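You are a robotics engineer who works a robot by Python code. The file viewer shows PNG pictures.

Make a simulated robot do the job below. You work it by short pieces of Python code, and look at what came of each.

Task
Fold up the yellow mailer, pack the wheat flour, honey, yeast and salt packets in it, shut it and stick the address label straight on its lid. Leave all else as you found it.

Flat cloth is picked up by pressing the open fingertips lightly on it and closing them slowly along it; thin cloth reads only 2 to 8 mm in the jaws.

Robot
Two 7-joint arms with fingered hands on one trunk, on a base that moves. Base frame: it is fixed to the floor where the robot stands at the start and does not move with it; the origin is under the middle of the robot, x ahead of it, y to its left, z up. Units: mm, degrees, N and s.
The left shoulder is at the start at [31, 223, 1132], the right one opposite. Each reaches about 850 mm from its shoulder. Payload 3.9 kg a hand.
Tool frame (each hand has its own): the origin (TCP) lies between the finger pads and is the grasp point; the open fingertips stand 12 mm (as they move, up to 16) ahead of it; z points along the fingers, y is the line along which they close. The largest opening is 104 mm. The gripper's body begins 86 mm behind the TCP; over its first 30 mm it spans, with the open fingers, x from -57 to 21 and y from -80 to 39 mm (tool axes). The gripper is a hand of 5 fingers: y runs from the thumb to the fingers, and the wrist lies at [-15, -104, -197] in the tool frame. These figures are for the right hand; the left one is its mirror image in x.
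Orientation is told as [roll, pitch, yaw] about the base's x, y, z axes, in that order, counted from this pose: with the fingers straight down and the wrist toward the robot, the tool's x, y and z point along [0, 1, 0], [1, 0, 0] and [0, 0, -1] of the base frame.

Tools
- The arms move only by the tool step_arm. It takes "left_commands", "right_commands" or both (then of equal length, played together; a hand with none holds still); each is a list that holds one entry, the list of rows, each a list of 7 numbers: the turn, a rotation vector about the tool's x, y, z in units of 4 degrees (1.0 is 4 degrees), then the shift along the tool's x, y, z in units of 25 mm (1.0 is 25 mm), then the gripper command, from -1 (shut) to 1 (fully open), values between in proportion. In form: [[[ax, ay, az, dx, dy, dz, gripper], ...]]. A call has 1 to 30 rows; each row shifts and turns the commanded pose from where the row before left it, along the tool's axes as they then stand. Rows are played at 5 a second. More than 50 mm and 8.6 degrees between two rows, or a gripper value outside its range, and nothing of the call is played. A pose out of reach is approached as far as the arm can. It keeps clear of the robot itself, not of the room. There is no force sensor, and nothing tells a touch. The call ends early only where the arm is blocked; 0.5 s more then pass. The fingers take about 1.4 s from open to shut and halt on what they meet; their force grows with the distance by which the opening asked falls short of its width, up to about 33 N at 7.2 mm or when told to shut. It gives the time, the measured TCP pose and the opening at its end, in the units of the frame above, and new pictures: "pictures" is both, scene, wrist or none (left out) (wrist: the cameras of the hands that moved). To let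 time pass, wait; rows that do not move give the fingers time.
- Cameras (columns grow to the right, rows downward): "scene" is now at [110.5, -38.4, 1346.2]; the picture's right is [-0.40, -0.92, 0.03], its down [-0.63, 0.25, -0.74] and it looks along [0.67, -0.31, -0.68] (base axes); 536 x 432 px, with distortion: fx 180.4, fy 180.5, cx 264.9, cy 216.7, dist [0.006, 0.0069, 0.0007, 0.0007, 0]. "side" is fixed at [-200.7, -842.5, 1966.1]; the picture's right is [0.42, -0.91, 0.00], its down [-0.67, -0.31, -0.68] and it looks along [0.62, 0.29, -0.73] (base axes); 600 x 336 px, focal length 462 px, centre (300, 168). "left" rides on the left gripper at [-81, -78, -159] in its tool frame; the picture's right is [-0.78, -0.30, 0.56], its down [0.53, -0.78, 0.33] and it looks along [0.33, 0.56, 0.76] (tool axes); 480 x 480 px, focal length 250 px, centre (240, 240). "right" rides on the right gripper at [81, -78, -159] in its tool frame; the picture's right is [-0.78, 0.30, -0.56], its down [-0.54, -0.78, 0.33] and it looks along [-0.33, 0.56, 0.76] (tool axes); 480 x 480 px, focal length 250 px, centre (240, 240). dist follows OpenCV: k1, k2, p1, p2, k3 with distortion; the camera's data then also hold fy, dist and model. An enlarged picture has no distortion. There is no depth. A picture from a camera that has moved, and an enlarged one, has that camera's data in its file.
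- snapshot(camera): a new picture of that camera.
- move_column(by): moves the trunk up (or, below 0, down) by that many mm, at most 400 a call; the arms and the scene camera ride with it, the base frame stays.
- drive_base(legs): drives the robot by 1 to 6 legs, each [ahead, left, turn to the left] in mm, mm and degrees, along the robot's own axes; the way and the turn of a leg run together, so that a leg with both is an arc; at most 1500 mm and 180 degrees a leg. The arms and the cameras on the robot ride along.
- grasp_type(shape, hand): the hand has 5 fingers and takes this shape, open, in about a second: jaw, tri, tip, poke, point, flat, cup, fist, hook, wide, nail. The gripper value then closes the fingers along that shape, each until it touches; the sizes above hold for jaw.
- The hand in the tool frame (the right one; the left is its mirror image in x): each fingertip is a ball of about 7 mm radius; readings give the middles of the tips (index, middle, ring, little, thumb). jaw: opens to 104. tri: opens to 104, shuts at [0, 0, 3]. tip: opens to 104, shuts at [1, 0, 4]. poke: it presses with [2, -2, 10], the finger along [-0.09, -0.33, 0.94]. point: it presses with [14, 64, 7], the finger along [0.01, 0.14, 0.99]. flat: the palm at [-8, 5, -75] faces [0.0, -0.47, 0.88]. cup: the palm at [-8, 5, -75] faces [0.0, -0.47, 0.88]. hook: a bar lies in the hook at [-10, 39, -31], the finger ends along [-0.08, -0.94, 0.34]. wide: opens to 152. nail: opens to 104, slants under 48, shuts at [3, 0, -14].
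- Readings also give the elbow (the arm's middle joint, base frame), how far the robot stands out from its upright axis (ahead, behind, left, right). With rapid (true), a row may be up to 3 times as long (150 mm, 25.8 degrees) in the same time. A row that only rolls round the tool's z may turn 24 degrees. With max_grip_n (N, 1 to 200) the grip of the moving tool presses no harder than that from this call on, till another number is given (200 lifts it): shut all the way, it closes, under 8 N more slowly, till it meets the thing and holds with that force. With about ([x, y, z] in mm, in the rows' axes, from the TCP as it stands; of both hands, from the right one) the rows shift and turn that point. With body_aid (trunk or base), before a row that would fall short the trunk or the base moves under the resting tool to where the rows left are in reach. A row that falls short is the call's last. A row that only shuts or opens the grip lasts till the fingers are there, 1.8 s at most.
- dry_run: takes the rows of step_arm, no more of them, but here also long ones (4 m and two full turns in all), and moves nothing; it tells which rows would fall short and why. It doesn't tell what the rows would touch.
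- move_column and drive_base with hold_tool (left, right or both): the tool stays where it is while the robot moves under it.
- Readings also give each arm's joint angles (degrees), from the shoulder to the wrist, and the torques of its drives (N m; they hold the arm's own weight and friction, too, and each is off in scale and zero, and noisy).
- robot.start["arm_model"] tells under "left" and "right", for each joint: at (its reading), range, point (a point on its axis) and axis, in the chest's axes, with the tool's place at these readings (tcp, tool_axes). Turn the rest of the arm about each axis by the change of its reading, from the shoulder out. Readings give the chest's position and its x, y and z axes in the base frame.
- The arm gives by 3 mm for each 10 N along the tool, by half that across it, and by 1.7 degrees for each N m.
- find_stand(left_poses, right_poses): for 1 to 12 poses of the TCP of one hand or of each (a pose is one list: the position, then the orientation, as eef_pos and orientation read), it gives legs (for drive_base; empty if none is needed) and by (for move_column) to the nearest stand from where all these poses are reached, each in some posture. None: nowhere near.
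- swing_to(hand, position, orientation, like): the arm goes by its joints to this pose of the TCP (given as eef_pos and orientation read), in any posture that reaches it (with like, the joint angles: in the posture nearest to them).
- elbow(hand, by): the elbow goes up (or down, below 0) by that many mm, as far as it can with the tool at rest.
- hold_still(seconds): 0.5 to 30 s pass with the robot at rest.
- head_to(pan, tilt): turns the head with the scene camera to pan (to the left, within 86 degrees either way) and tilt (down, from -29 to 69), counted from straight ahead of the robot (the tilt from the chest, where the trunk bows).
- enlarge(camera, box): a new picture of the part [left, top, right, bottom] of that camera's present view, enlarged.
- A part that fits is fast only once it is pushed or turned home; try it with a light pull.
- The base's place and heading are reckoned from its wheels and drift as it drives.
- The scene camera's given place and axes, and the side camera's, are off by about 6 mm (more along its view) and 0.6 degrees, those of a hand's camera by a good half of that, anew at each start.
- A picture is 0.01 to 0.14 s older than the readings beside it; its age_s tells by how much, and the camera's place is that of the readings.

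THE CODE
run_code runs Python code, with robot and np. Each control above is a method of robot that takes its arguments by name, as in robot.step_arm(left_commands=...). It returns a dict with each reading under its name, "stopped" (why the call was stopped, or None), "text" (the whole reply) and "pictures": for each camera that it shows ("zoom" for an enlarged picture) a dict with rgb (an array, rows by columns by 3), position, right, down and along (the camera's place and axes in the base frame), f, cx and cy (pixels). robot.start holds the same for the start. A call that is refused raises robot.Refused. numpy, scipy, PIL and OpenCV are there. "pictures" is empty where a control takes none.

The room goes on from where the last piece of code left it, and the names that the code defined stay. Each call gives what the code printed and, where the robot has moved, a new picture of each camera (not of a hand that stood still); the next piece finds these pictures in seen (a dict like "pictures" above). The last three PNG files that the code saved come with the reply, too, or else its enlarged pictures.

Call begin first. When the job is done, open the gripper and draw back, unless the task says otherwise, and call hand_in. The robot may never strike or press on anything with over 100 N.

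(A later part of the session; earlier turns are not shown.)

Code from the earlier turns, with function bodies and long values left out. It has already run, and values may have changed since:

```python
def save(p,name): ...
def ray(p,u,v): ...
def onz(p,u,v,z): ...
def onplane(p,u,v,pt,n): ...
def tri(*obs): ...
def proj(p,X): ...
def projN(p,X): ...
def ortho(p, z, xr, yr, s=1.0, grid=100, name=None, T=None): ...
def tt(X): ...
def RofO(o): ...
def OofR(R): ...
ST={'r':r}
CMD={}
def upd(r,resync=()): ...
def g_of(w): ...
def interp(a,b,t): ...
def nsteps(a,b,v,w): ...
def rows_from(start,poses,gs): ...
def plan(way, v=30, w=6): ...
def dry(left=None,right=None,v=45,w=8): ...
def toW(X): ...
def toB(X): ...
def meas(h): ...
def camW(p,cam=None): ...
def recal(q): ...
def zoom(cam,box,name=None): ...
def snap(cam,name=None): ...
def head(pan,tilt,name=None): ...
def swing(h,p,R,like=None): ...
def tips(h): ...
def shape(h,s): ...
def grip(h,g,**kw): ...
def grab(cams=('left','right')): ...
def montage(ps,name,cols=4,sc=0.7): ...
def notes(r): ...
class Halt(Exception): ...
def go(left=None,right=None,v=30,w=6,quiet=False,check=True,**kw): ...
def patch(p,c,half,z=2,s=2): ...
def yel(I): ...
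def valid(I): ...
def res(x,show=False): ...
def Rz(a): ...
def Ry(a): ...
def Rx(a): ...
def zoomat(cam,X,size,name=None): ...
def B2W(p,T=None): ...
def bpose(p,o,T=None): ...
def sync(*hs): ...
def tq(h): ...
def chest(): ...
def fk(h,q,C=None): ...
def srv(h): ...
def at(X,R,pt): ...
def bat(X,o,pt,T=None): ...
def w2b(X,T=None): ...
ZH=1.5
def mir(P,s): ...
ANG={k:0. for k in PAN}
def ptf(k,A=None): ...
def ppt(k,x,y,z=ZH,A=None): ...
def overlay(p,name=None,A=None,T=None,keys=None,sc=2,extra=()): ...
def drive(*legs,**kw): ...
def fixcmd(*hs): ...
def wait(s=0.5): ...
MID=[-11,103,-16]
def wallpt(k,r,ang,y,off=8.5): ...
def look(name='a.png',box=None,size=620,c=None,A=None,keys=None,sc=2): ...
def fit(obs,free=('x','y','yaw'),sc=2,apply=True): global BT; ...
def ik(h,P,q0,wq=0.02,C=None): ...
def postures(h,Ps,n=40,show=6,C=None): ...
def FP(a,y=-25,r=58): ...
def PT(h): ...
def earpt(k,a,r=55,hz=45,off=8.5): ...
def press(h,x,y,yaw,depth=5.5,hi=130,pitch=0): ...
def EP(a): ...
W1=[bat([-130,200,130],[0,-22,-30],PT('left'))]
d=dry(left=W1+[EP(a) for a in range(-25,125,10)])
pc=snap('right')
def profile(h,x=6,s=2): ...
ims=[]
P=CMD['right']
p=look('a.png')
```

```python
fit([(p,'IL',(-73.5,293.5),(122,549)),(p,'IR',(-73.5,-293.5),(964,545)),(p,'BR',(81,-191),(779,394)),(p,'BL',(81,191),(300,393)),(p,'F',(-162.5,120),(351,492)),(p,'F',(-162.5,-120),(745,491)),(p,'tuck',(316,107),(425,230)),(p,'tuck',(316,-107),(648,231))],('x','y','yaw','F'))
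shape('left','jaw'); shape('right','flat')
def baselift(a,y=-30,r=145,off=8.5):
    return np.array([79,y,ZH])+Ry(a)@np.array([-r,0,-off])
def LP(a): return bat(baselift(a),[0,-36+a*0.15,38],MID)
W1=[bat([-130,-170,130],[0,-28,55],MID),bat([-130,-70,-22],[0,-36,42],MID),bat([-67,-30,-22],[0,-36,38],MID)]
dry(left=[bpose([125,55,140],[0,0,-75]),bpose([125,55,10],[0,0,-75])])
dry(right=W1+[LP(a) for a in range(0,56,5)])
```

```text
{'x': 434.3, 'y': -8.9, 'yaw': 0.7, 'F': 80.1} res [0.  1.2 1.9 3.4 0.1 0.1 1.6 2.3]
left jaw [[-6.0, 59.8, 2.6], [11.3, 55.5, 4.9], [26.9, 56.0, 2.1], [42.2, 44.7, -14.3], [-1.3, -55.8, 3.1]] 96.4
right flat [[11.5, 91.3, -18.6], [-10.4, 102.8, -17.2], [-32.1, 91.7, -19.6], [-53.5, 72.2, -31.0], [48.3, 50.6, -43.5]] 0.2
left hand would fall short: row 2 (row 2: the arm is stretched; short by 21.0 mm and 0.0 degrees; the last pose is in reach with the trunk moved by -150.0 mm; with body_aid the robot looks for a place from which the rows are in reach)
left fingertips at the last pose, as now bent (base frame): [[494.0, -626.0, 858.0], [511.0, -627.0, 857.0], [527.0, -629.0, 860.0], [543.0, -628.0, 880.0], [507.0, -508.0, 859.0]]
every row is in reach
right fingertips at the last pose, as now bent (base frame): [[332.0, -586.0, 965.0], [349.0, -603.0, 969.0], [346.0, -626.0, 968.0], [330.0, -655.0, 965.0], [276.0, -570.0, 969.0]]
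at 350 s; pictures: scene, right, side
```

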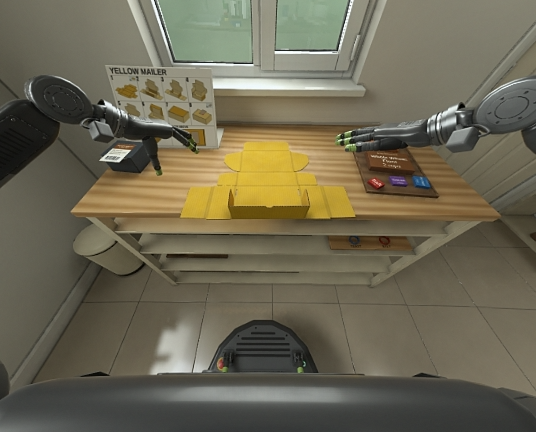

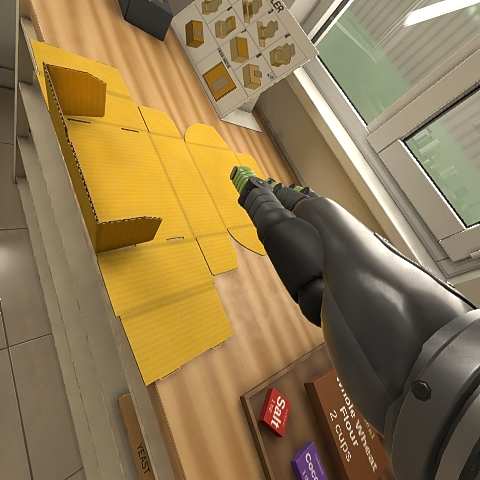

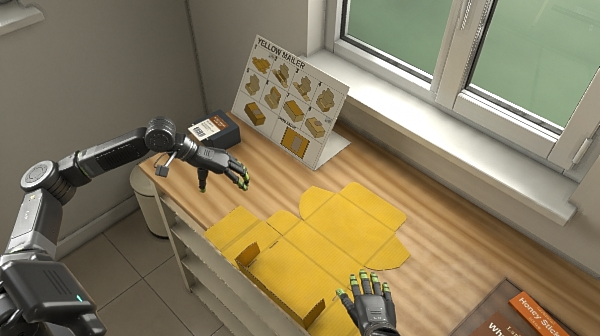

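```python
drive([55,0,0])
p=look('b.png')
def LP(a): return bat(baselift(a),[0,-36+a*0.15,42+a*0.2],MID)
W1=[bat([-110,-170,140],[0,-28,65],MID),bat([-135,-120,60],[0,-32,60],MID),bat([-125,-70,-22],[0,-36,45],MID),bat([-69,-30,-22],[0,-36,42],MID)]
d1=dry(left=[bpose([120,80,140],[0,2,-83]),bpose([120,80,10],[0,2,-83])])
d2=dry(right=W1+[LP(a) for a in range(0,51,5)])
```

```text
base [-54.9   7.9] 0.1999999999999993 None []
every row is in reach
left fingertips at the last pose, as now bent (base frame): [[490.0, -598.0, 855.0], [507.0, -601.0, 854.0], [522.0, -606.0, 857.0], [538.0, -608.0, 877.0], [520.0, -484.0, 860.0]]
every row is in reach
right fingertips at the last pose, as now bent (base frame): [[317.0, -588.0, 957.0], [339.0, -599.0, 961.0], [344.0, -623.0, 962.0], [334.0, -655.0, 958.0], [265.0, -588.0, 962.0]]
at 354 s; pictures: scene, right, left, side, b.png
```

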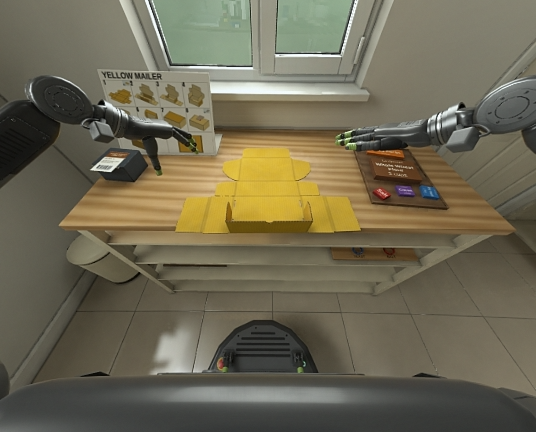

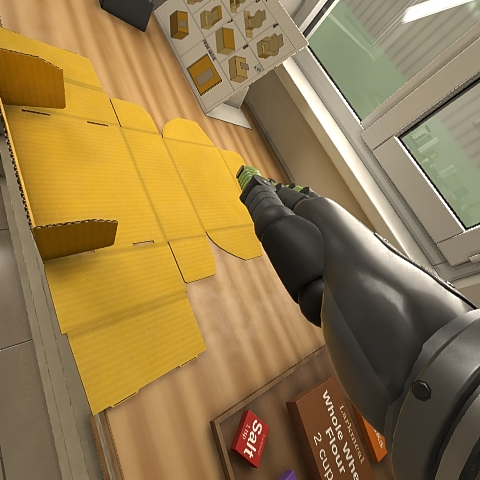

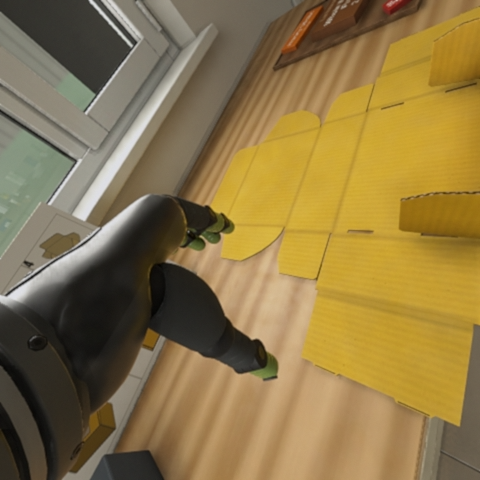

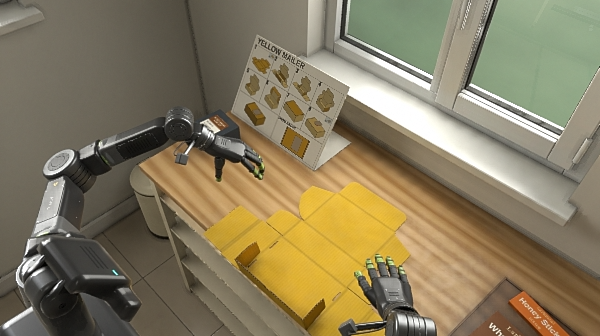

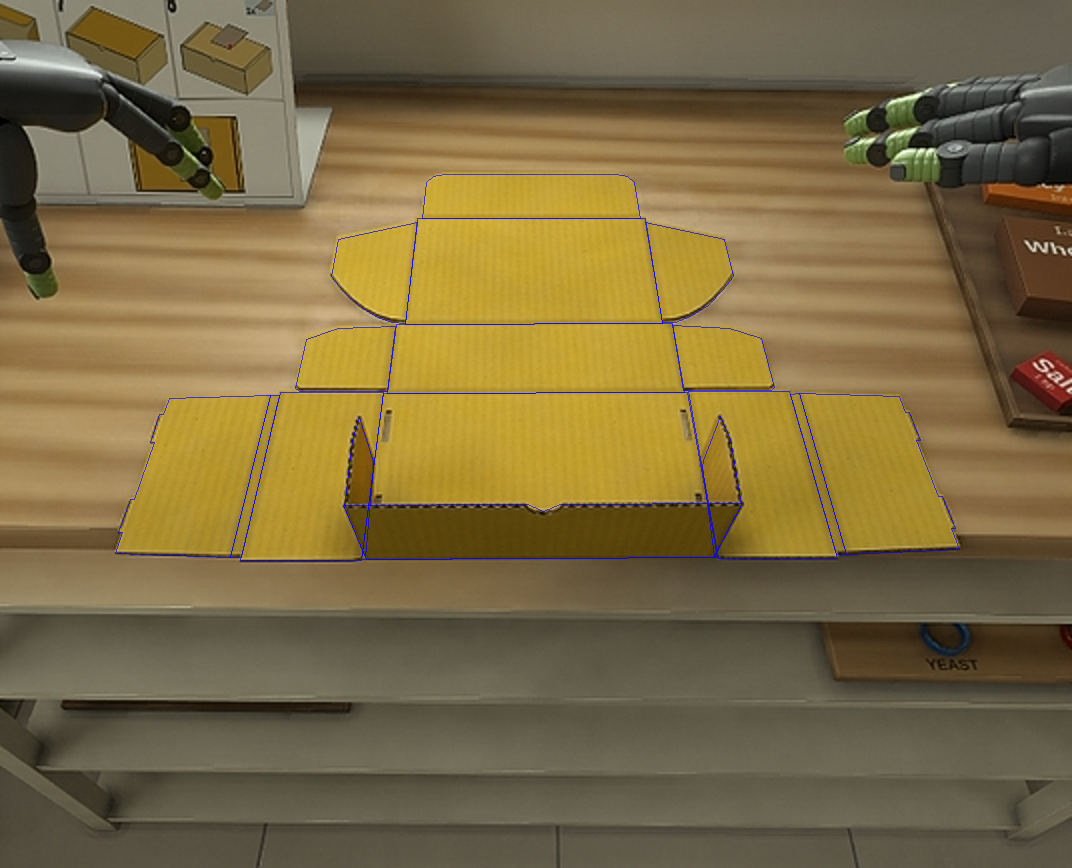

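```python
press('left',120,80,-83,depth=5,pitch=1)
def LP(a): return bat(baselift(a,r=147-min(a,10)*1.0),[0,-36+a*0.15,28+a*0.45],MID)
W1=[bat([-110,-170,140],[0,-28,65],MID),bat([-135,-120,60],[0,-32,60],MID),bat([-120,-60,-22],[0,-36,38],MID),bat([-85,-30,-20],[0,-36,28],MID)]
d2=dry(right=W1+[LP(a) for a in range(0,51,5)]); assert d2['text'].startswith('every')
go(right=W1); fixcmd('right'); print(w2b(tips('right')),tq('right'))
go(right=bat([-68,-30,-18],[0,-36,28],MID),v=6); print(w2b(tips('right')),tq('right'))
go(right=[LP(a) for a in range(0,21,4)],v=8); print(tq('right'),meas('left')[0]-CMD['left'][0])
look('a.png',keys=['B','lid'])
```

```text
left at [554.8  73.6  13.1] [  0.5   0.  -82.2] err [1.6 1.  4.1] ang 1.1 w 96.0
dtq [-4.  -0.4 -2.1 -0.9 -0.7 -0.3 -0. ]
every row is in reach
right fingertips at the last pose, as now bent (base frame): [[322.0, -589.0, 949.0], [344.0, -600.0, 955.0], [348.0, -625.0, 956.0], [338.0, -656.0, 952.0], [270.0, -587.0, 956.0]]
right at [278.9 -65.4 -94.5] [  0.3 -36.   28.7] err [-0.6  0.5 -1. ] ang 0.3 w 0.2
[[-106.   -15.6  -24. ]
 [ -84.9  -28.5  -17.3]
 [ -83.2  -52.8  -18.2]
 [ -94.4  -84.4  -23.9]
 [-158.9  -10.8  -22.5]] [-0.2 -0.1 -0.8  6.8  0.5  0.8  0.1]
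right at [296.5 -67.2 -90.9] [  0.2 -36.2  28.8] err [-0.  -1.5  0.6] ang 0.3 w 0.2
[[ -88.1  -17.3  -18.8]
 [ -67.6  -30.4  -13.4]
 [ -65.2  -54.   -13.7]
 [ -78.1  -86.2  -21.3]
 [-141.6  -12.8  -18.9]] [ 0.6 -0.1 -0.3  6.7  0.4  1.2  0. ]
right at [314.2 -79.1 -30.2] [ -0.  -32.6  37.9] err [ 0.4 -0.7 -1.1] ang 0.4 w 0.2
[3.8 1.4 1.9 7.2 0.2 1.8 0.1] [0.1 0.9 7.5]
at 373 s; pictures: scene, right, left, side, a.png
```

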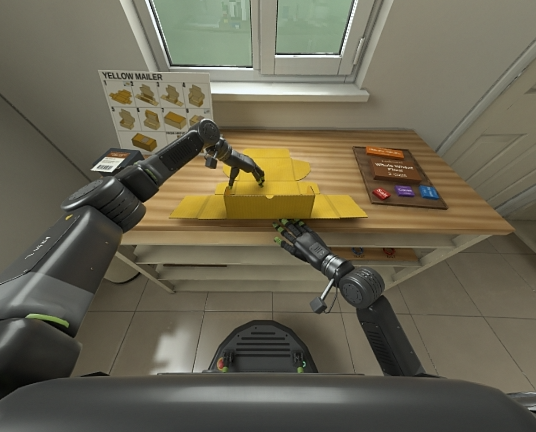

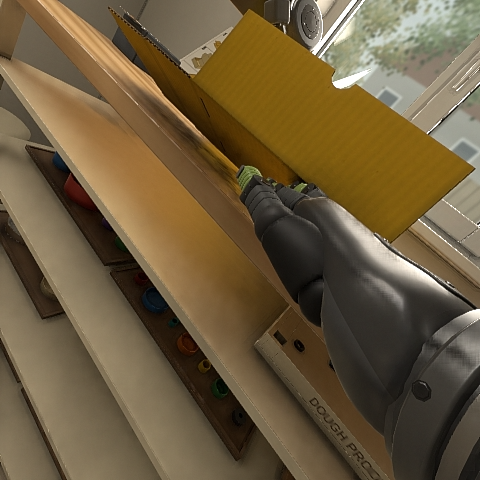

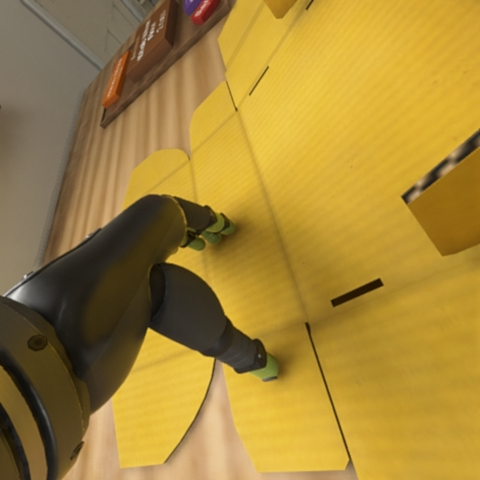

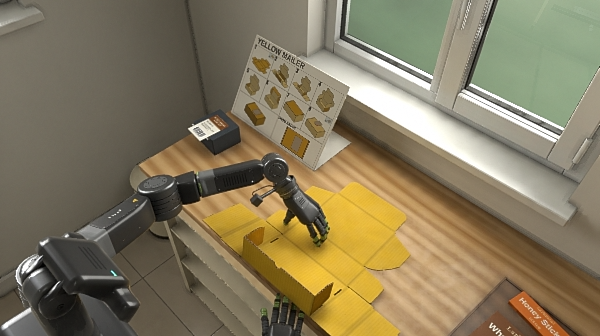

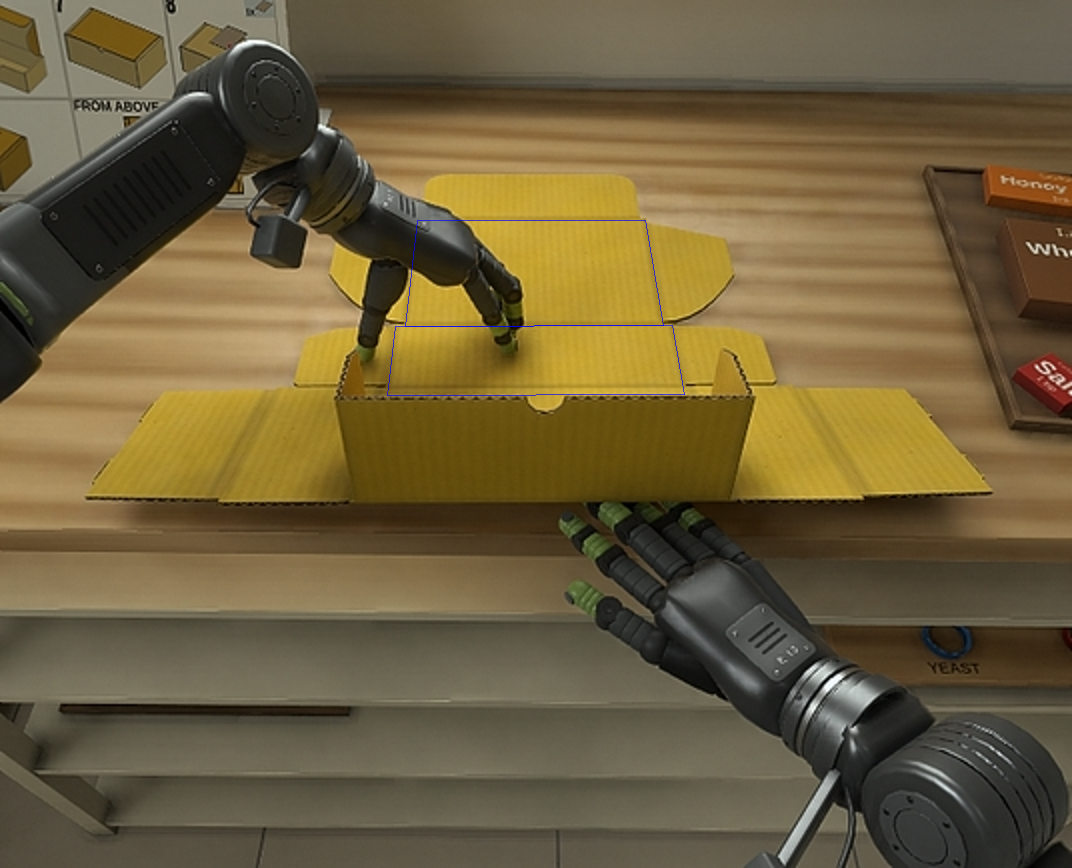

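```python
go(right=[LP(a) for a in range(24,43,3)],v=8); print(tq('right'),meas('left')[0]-CMD['left'][0])
look('a.png',keys=['B','lid']); zoom('side',[170,130,430,336],'b.png')
```

```text
right at [343.  -92.7  19.9] [ -0.1 -29.9  47.7] err [-0.1 -0.6 -2. ] ang 0.2 w 0.2
[7.9 3.8 3.6 5.4 0.3 1.8 0.1] [1.3 0.7 9.2]
at 378 s; pictures: scene, right, left, side, a.png, b.png
```

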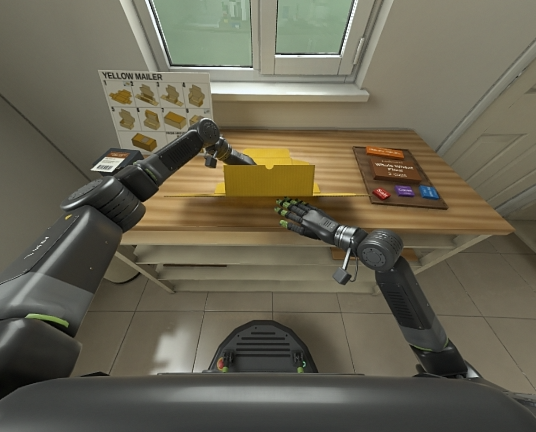

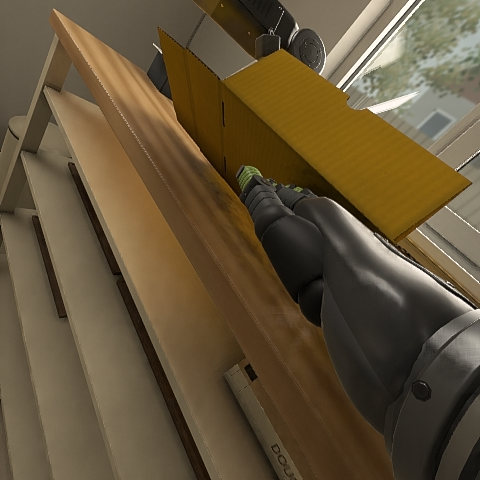

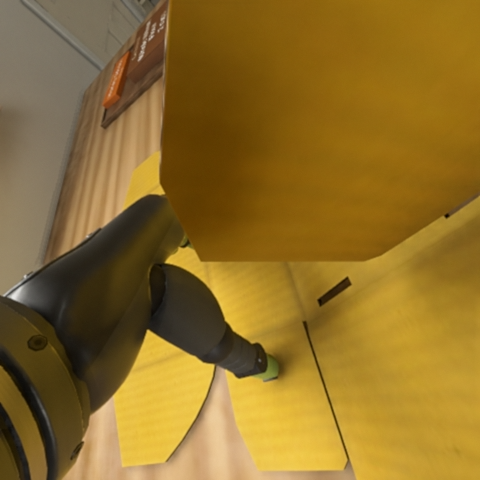

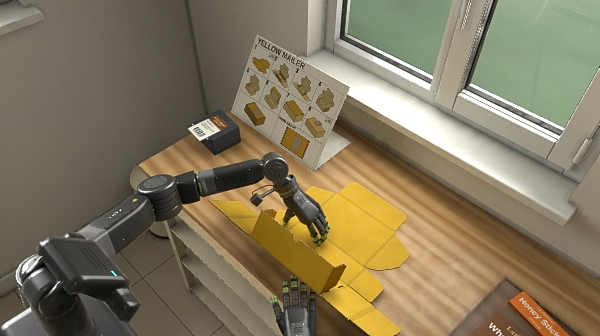

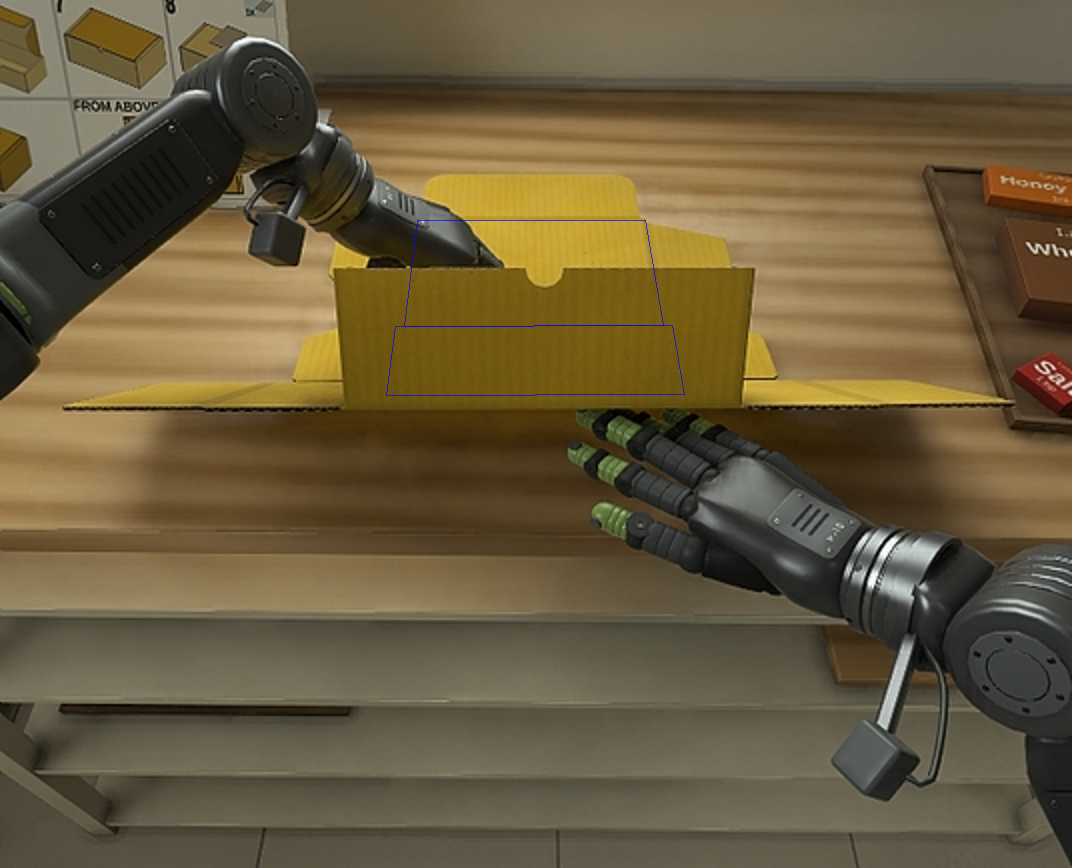

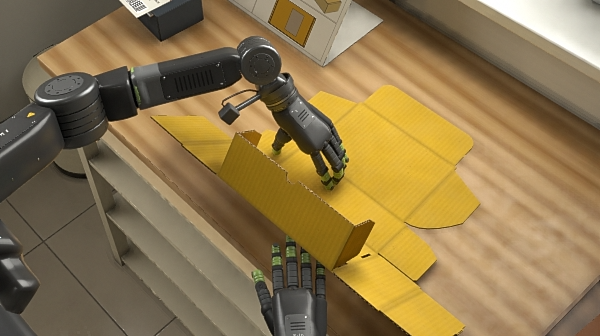

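```python
go(right=[LP(a) for a in range(45,55,3)],v=8); print(tq('right'),meas('left')[0]-CMD['left'][0])
zoom('side',[170,130,430,336],'b.png')
wait(4)
go(right=[LP(a) for a in range(50,7,-6)],v=10)
go(right=bat([-130,-70,10],[0,-33,45],MID),v=15)
look('a.png',keys=['B','lid']); zoom('side',[170,130,430,336],'c.png')
```

```text
right at [ 368.3 -101.8   43.7] [  0.1 -28.2  53.2] err [ 1.1 -2.6 -1.3] ang 0.4 w 0.2
[8.7 4.  4.4 4.6 0.2 1.7 0.1] [2.3 0.7 6.4]
right at [305.9 -71.3 -59.5] [  0.1 -34.7  32.6] err [ 0.7 -0.5 -0. ] ang 0.3 w 0.2
right at [ 243.3 -129.1  -59.1] [  0.3 -33.2  45.5] err [ 0.2 -0.5  0.4] ang 0.3 w 0.2
at 393 s; pictures: scene, right, left, side, b.png, a.png, c.png
```

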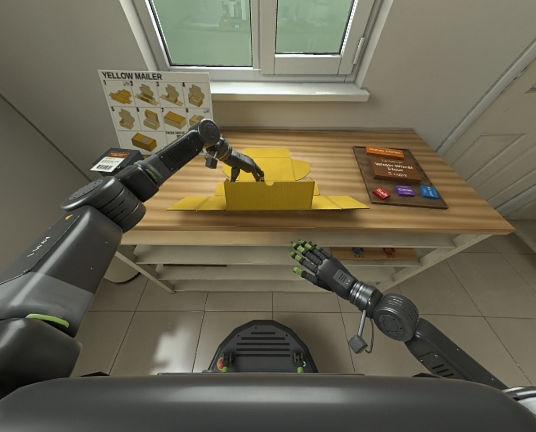

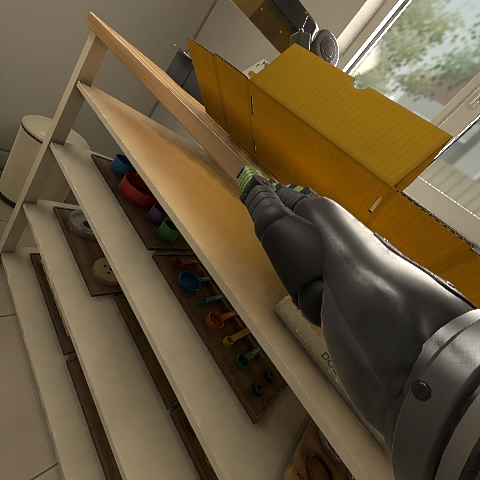

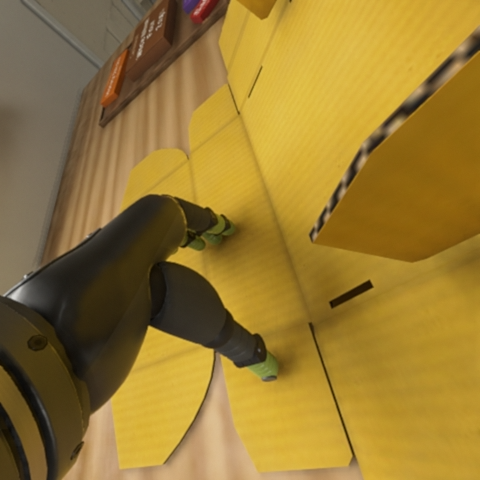

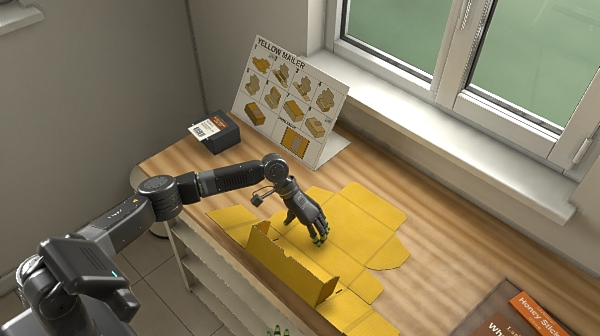

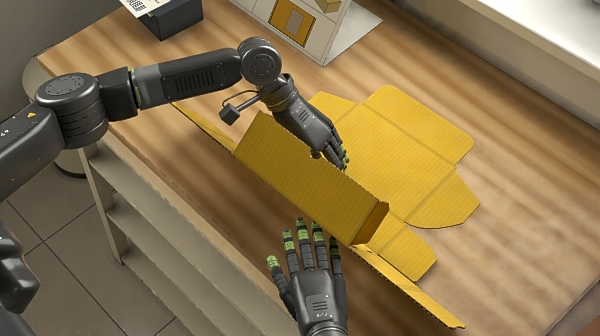

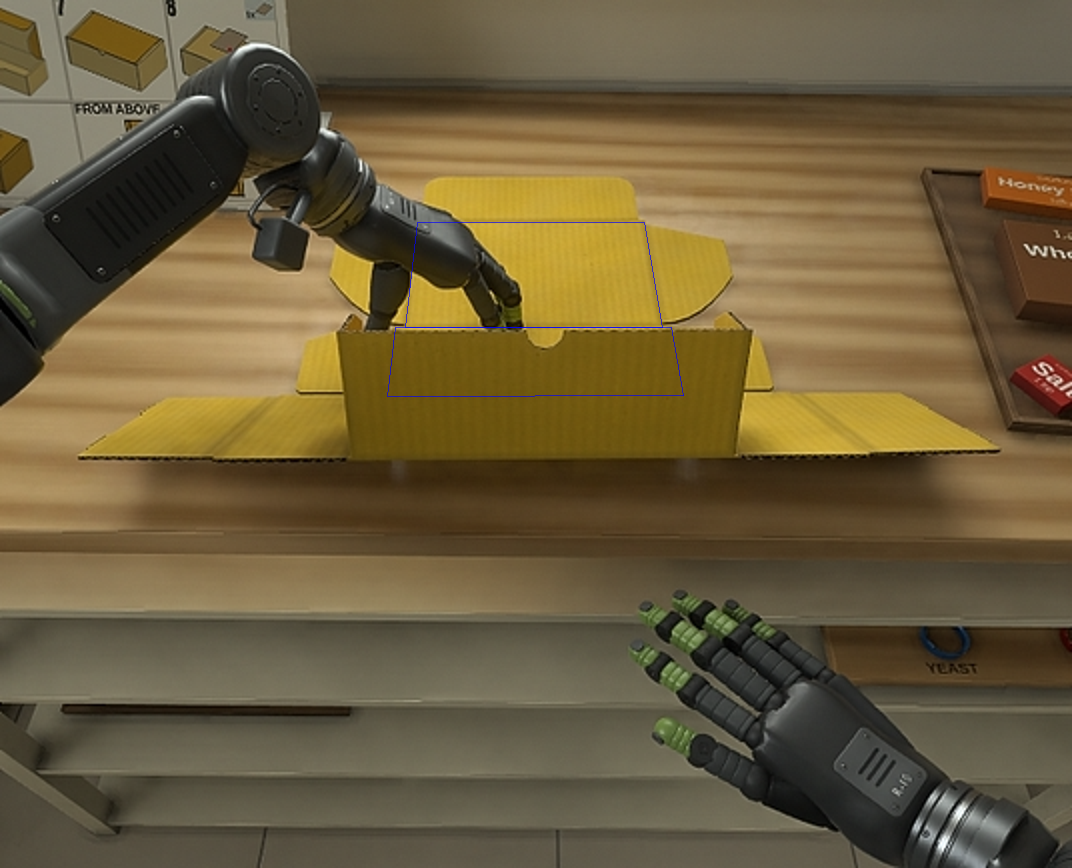

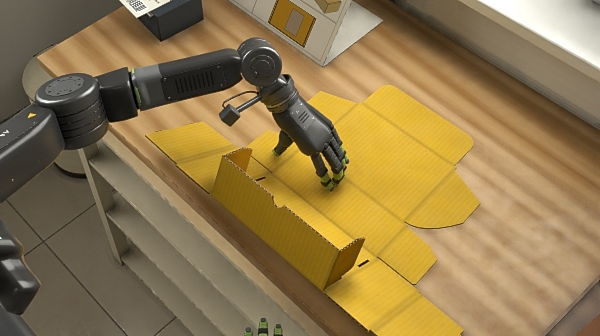

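```python
go(left=[bpose([125,80,60],[0,1,-83]),bpose([125,80,230],[0,0,-83])],v=20)
go(right=[bat([-140,-220,80],[0,-30,65],MID),bat([-40,-330,220],[0,-15,65],MID)])
def side_R(th,beta,s=-1,gam=0):
    t=np.radians(th); er=np.array([np.cos(t),0,np.sin(t)]); n=np.array([np.sin(t),0,-np.cos(t)])
    b=np.radians(beta); z=np.cos(b)*np.array([0,-s,0])-np.sin(b)*er; y=n; x=np.cross(y,z)
    return np.array([x,y,z]).T@Rx(gam)
def BP(th,r,y,beta,pt=(6,17,4),gam=0): return bat(wallpt('B',r,th,y),side_R(th,beta,gam=gam),pt)
C=chest()
for dx in (0,60,110):
    Cc=(C[0],C[1]+[dx,0,0]); print('dx',dx)
    postures('right',[BP(t,150,-120,b) for t,b in ((30,-10),(45,-5),(60,0),(75,5),(90,10))],C=Cc,n=25,show=3)
    postures('right',[BP(t,78,-116,b) for t,b in ((60,25),(75,25),(90,25),(113,25))],C=Cc,n=25,show=3)
look('a.png',keys=['B','lid'])
```

```text
left at [558.   73.9 230.8] [  0.    0.2 -82.3] err [-0.2  1.2  0.8] ang 0.2 w 99.2
right at [ 349.9 -420.8  176.8] [ -0.1 -15.3  65.8] err [ 0.6  1.  -1.1] ang 0.3 w 0.2
dx 0
code35:13: RuntimeWarning: divide by zero encountered in scalar divide
  dq=np.degrees(dq); dq*=min(1,20/np.abs(dq).max()); q=np.clip(q+dq,rg[:,0],rg[:,1])
mg 46 [ 63.  26. -39.  48. 102. -61.  78.] [ 38.  41. -24.  94. 101. -41.  36.] elbow [ 241. -349.  137.]
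mg 43 [ 59.  20. -23.  48.  87. -68.  79.] [ 34.  31. -11.  94.  90. -52.  37.] elbow [ 241. -325.  119.]
mg 29 [  59.   20.  -22.   48.  -94.   69. -101.] [  33.   30.  -10.   94.  -91.   53. -143.] elbow [ 241. -323.  117.]
mg 44 [ 54.  31. -30.  72.  85. -71.  52.] [ 21.  34. -15. 100.  95. -35.   2.] elbow [ 205. -378.  108.]
mg 41 [ 52.  28. -25.  72.  81. -74.  52.] [ 20.  30. -10. 100.  92. -39.   3.] elbow [ 205. -367.   98.]
mg 40 [ 76.  44. -77.  72. 120. -48.  46.] [ 32.  50. -39. 100. 124. -17. -13.] elbow [ 213. -434.  209.]
dx 60
mg 36 [ 48.  29. -24.  72.  88. -65.  91.] [ 24.  37.  -9. 108.  91. -47.  43.] elbow [ 250. -369.   82.]
mg 36 [ 52.  35. -37.  72.  98. -58.  90.] [ 27.  47. -19. 108.  99. -37.  42.] elbow [ 251. -395.  107.]
mg 35 [ 48.  28. -23.  72. -92.  66. -89.] [  24.   37.   -9.  108.  -90.   48. -137.] elbow [ 250. -367.   81.]
mg 32 [ 79.  54. -85.  90. 120. -39.  53.] [ 16.  52. -26. 112. 109. -16.  -1.] elbow [ 236. -473.  227.]
mg 32 [ 42.  34. -21.  90.  81. -74.  60.] [  9.  34.  -7. 112.  90. -36.   7.] elbow [ 220. -395.   74.]
mg 32 [ 45.  39. -30.  90.  87. -67.  61.] [ 11.  43. -16. 112.  97. -26.   5.] elbow [ 220. -419.   97.]
dx 110
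mg 25 [ 41.  36. -25.  86.  90. -61.  97.] [ 15.  44.  -8. 119.  92. -41.  47.] elbow [ 260. -404.   73.]
mg 25 [  36.   12.    6.   86. -115.   87.  -89.] [  17.   13.   14.  119. -104.   75. -137.] elbow [ 270. -286.   18.]
mg 25 [ 43.  40. -33.  86.  95. -56.  97.] [ 17.  51. -13. 119.  97. -34.  46.] elbow [ 261. -421.   91.]
mg 23 [ 39.  47. -30. 102.  88. -63.  66.] [  3.  53. -17. 121. 104. -16.   2.] elbow [ 233. -451.  102.]
mg 23 [ 33.  36. -16. 102.  79. -75.  65.] [ -2.  34.  -2. 121.  89. -36.   7.] elbow [ 232. -408.   56.]
mg 23 [ 86.  61. -97. 102. 121. -31.  55.] [ 64.  73. -96. 121.  82.  21.  39.] elbow [ 259. -496.  254.]
at 400 s; pictures: scene, right, left, side, a.png
```

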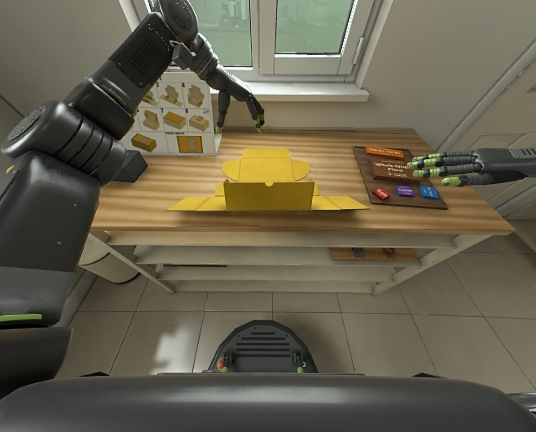

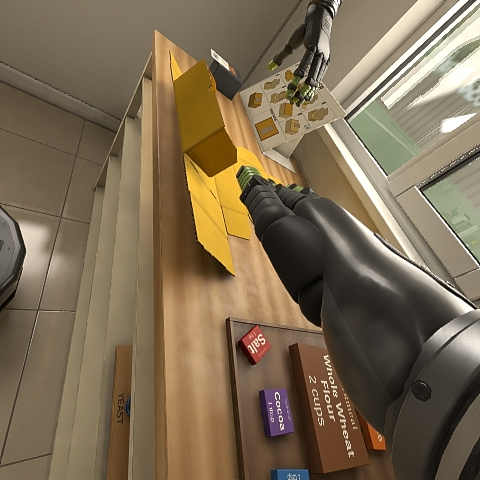

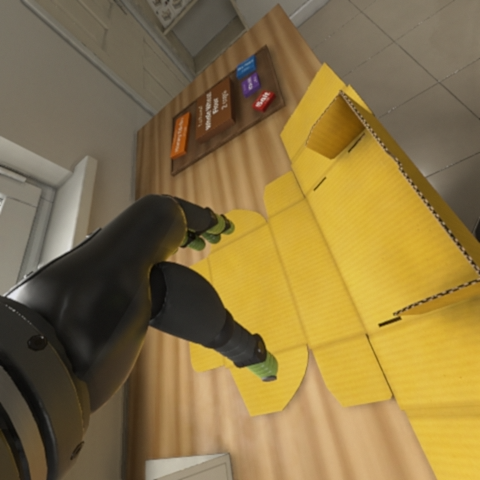

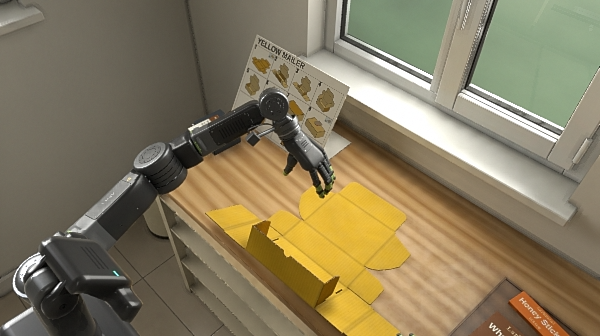

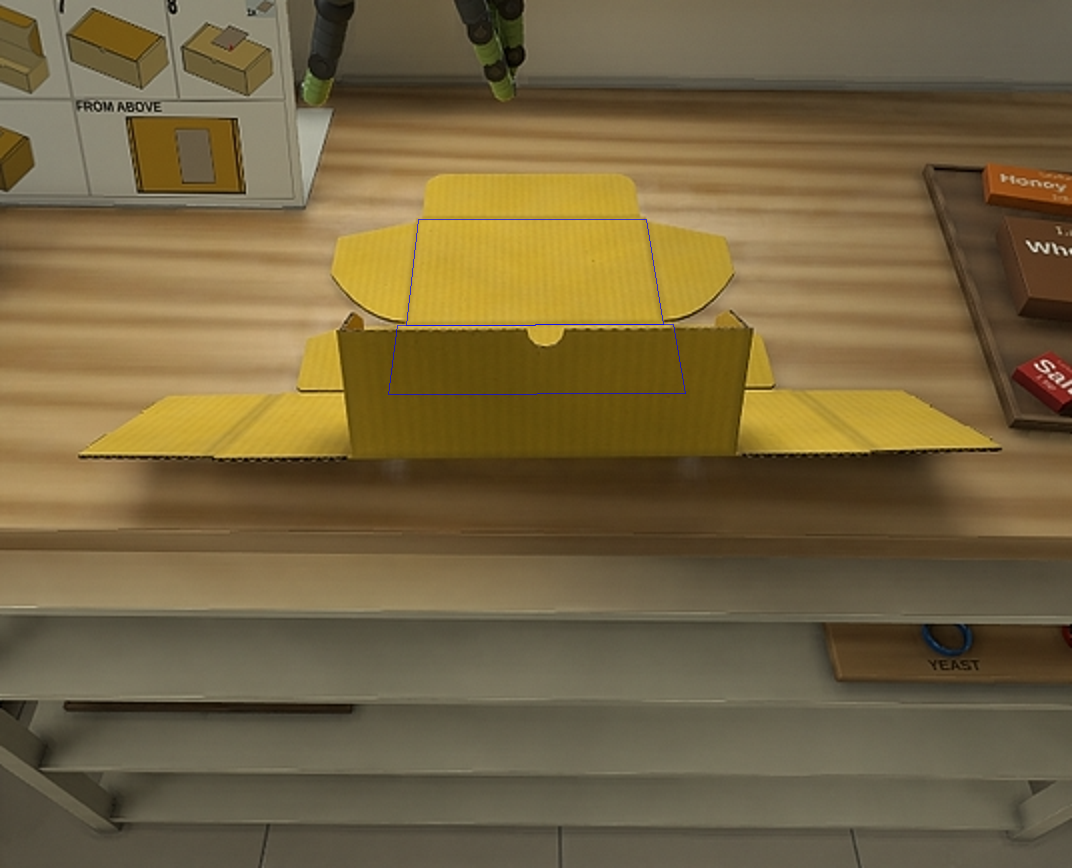

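```python
shape('right','jaw')
LI=[-6,58.5,3]
def hold_pose(x,y,z,roll,yaw=-88,pitch=1.7):
    R=Ry(-roll)@RofO([0,pitch*roll/28,yaw]); return bat([x,y,z],R,[-3,0,2.5])
go(left=[hold_pose(30,-10,230,0),hold_pose(28,-10,120,0),hold_pose(25,-10,50,0)],v=20)
go(left=[hold_pose(18,-10,30,0),hold_pose(15,-10,15,0)],v=6)
d=dry(left=[hold_pose(5,-10,15,28),hold_pose(5,-10,5,28)]); assert d['text'].startswith('every')
go(left=hold_pose(5,-10,15,28),w=4); fixcmd('left'); t=tq('left')
go(left=hold_pose(5,-10,5,28),v=4); print(tq('left')-t,w2b(tips('left')))
ANG['B']=30
p=look('a.png',size=700,c=B2W([60,0,60])); q=snap('right'); overlay(q,'b.png')
```

```text
right jaw [[6.4, 55.5, 3.7], [-11.0, 63.2, 2.6], [-28.4, 62.7, -0.8], [-45.4, 60.8, -21.8], [9.7, -50.7, 4.4]] 98.9
left at [463.5 -19.7  52.5] [  0.2   0.2 -87.2] err [ 1.1 -1.3  0. ] ang 0.3 w 99.2
left at [453.3 -18.8  17.2] [  0.3   0.1 -87.2] err [ 0.9 -0.2 -0.3] ang 0.3 w 97.4
every row is in reach
left fingertips at the last pose, as now bent (base frame): [[352.0, -646.0, 853.0], [367.0, -650.0, 860.0], [378.0, -655.0, 870.0], [383.0, -655.0, 895.0], [389.0, -534.0, 858.0]]
left at [442.6 -17.2  18.2] [ 28.3   0.8 -86.9] err [ 1.8  1.6 -0.4] ang 0.4 w 97.4
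left at [440.9 -18.8  12.6] [ 28.4  -0.1 -86.9] err [-0. -0.  4.] ang 0.8 w 96.9
[-3.3  0.6 -2.  -0.4  0.1 -0.6 -0.1] [[  6.2 -69.9   9.1]
 [ 20.3 -69.   14.6]
 [ 33.  -68.9  24.3]
 [ 37.3 -66.1  50.5]
 [  5.1  49.4  11.8]]
at 411 s; pictures: scene, right, left, side, a.png, b.png
```

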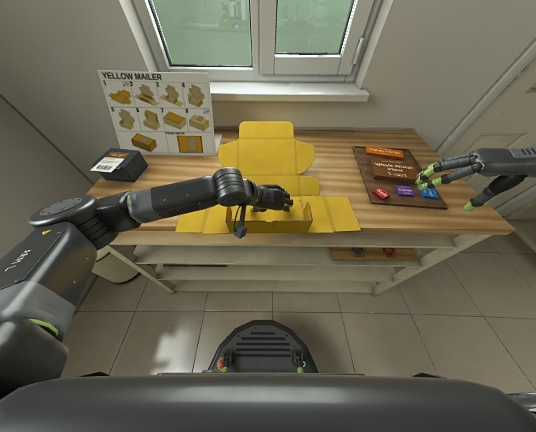

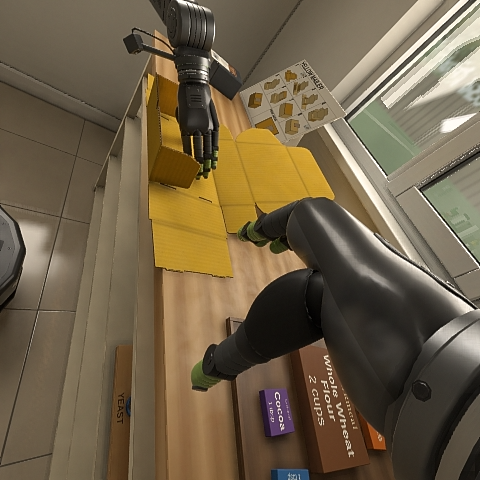

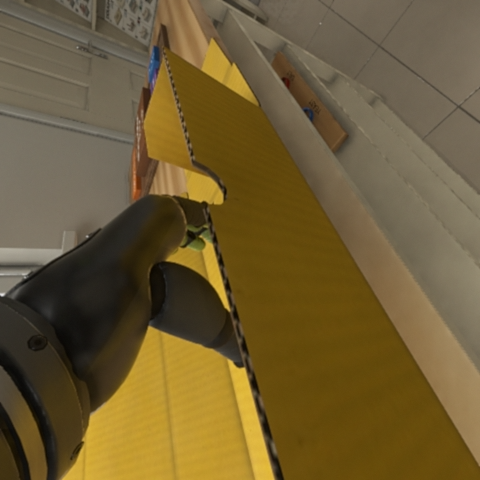

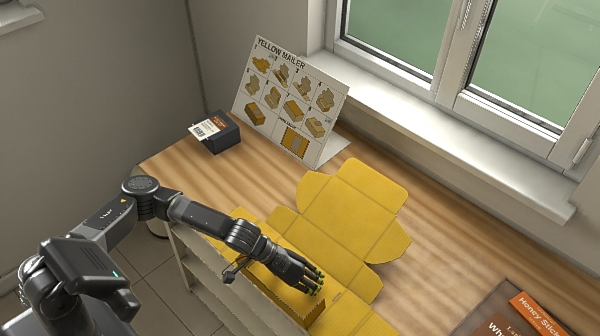

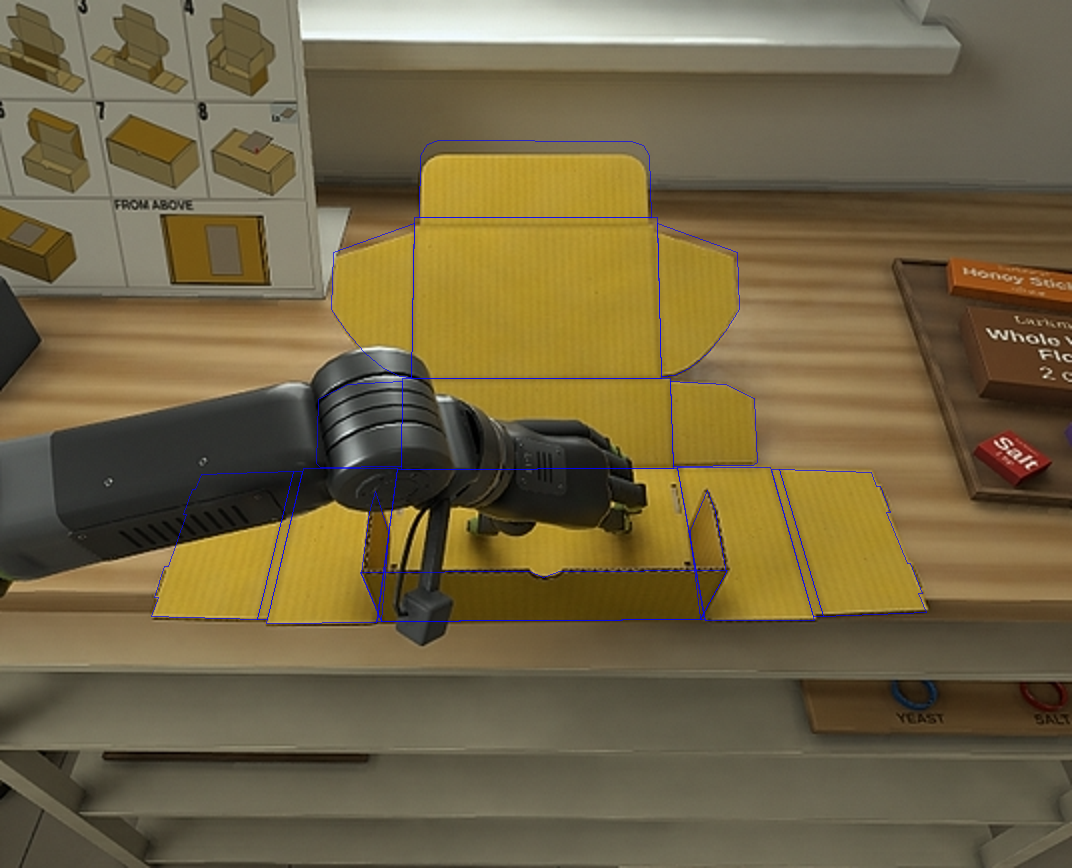

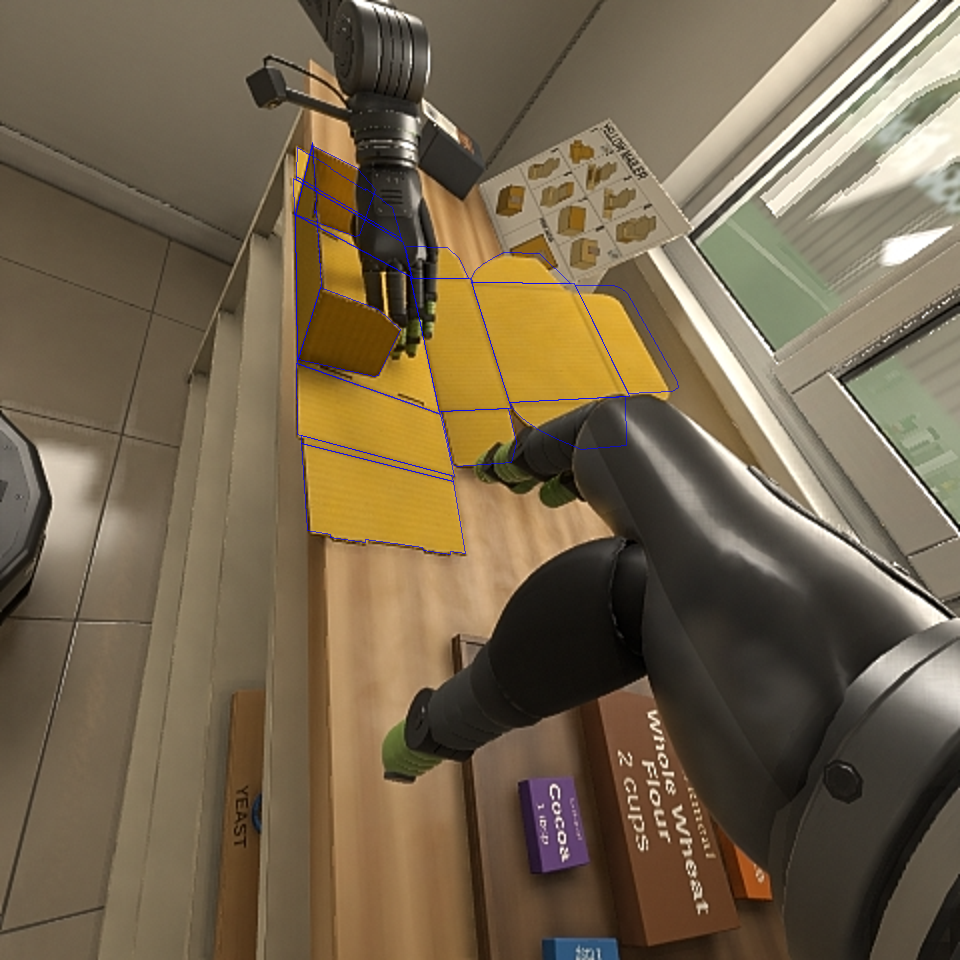

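```python
ANG['lid']=-2
def BP(th,r,y,beta,w=20,gap=0): return bat(wallpt('B',r,th,y,off=8.5+gap),side_R(th,beta),(6,w/2+7.5,4))
W1=[([470,-330,250],side_R(100,40),g_of(44)),([590,-290,200],side_R(55,0)),BP(29,155,-270,-8,44,12),BP(29,155,-215,-8,44,12)]
print(ST['r']['right_joint angles'])
d=dry(right=W1+[BP(29,155,-122,-8,44,12)]+[BP(t,150,-120,b) for t,b in ((30,-8),(45,-5),(60,0),(75,5),(90,10))]); assert d['text'].startswith('every')
go(right=W1[:2]); print(ST['r']['right_joint angles'],toW(ST['r']['right_elbow']))
go(right=W1[2:],v=20); print(ST['r']['right_joint angles'],toW(ST['r']['right_elbow']),w2b(tips('right')))
p=look('a.png',size=700,c=B2W([60,-80,60]))
```

```text
[-10.6, 131.3, -22.1, 88.5, 16.7, 67.5, 68.7]
right hand would fall short: row 2, 3, 4, 5, 6, 7, 8 (row 2: joint 2, 7 at its end (1 is at the shoulder); short by 25.0 mm and 11.0 degrees; another posture of the arm reaches the last pose; with body_aid the robot looks for a place from which the rows are in reach)
right fingertips at the last pose, as now bent (base frame): [[447.0, -733.0, 1002.0], [451.0, -737.0, 985.0], [450.0, -744.0, 969.0], [440.0, -763.0, 957.0], [338.0, -699.0, 996.0]]
Traceback (most recent call last):
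  File "code55", line 6, in <module>
    d=dry(right=W1+[BP(29,155,-122,-8,44,12)]+[BP(t,150,-120,b) for t,b in ((30,-8),(45,-5),(60,0),(75,5),(90,10))]); assert d['text'].startswith('every')
                                                                                                                             ~~~~~~~~~~~~~~~~~~~~^^^^^^^^^
AssertionError
at 414 s; pictures: scene, side
```

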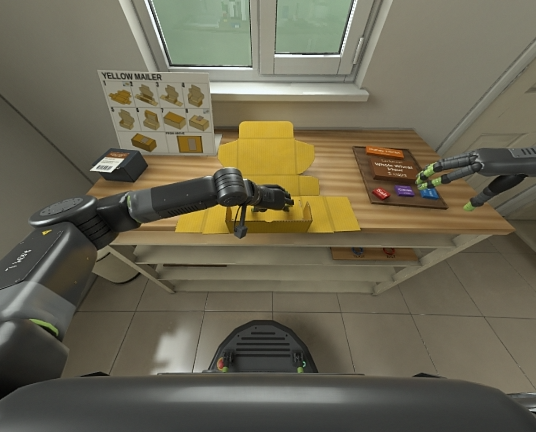

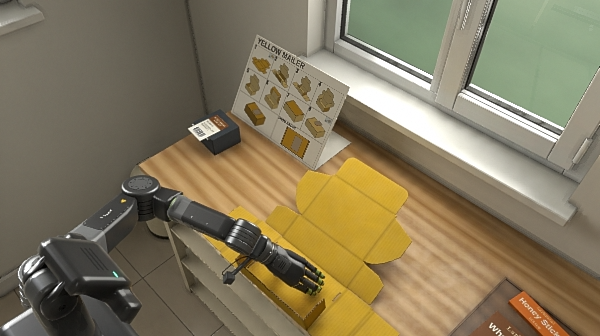

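```python
go(right=([400,-400,280],CMD['right'][1]))
P=([500,-360,280],side_R(85,20))
q,e=ik('right',(np.array(P[0],float),P[1]),[50,45,-35,90,100,-45,30]); print(q,e)
swing('right',*P,like=q); fixcmd('right')
W1=[([590,-290,200],side_R(55,0),g_of(44)),BP(29,155,-270,-8,44,12),BP(29,155,-215,-8,44,12)]
d=dry(right=W1+[BP(29,155,-122,-8,44,12)]+[BP(t,150,-120,b) for t,b in ((30,-8),(45,-5),(60,0),(75,5),(90,10))]); assert d['text'].startswith('every')
go(right=W1[:1]); print(ST['r']['right_joint angles'],toW(ST['r']['right_elbow']))
go(right=W1[1:],v=20); print(ST['r']['right_joint angles'],toW(ST['r']['right_elbow']),w2b(tips('right')))
p=look('a.png',size=700,c=B2W([60,-80,60]))
```

```text
right at [ 399.9 -402.   277.3] [ -0.1 -15.2  65.8] err [-0.1 -2.  -2.7] ang 0.2 w 100.6
[ 64.9  59.8 -25.5  68.3 117.4 -74.7  29.2] 0.0050216840621213465
right swung [ 500.2 -359.6  280.1] [70.3  5.   0.2] None [89.2, 69.7, -71.2, 68.9, 143.9, -62.1, 17.7]
right hand would fall short: row 2, 3 (row 2: the arm is stretched; short by 31.0 mm and 6.0 degrees; another posture of the arm reaches the last pose; with body_aid the robot looks for a place from which the rows are in reach)
right fingertips at the last pose, as now bent (base frame): [[447.0, -732.0, 1001.0], [451.0, -736.0, 985.0], [450.0, -743.0, 969.0], [440.0, -762.0, 957.0], [338.0, -698.0, 996.0]]
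Traceback (most recent call last):
  File "code56", line 7, in <module>
    d=dry(right=W1+[BP(29,155,-122,-8,44,12)]+[BP(t,150,-120,b) for t,b in ((30,-8),(45,-5),(60,0),(75,5),(90,10))]); assert d['text'].startswith('every')
                                                                                                                             ~~~~~~~~~~~~~~~~~~~~^^^^^^^^^
AssertionError
at 422 s; pictures: scene, right, side
```

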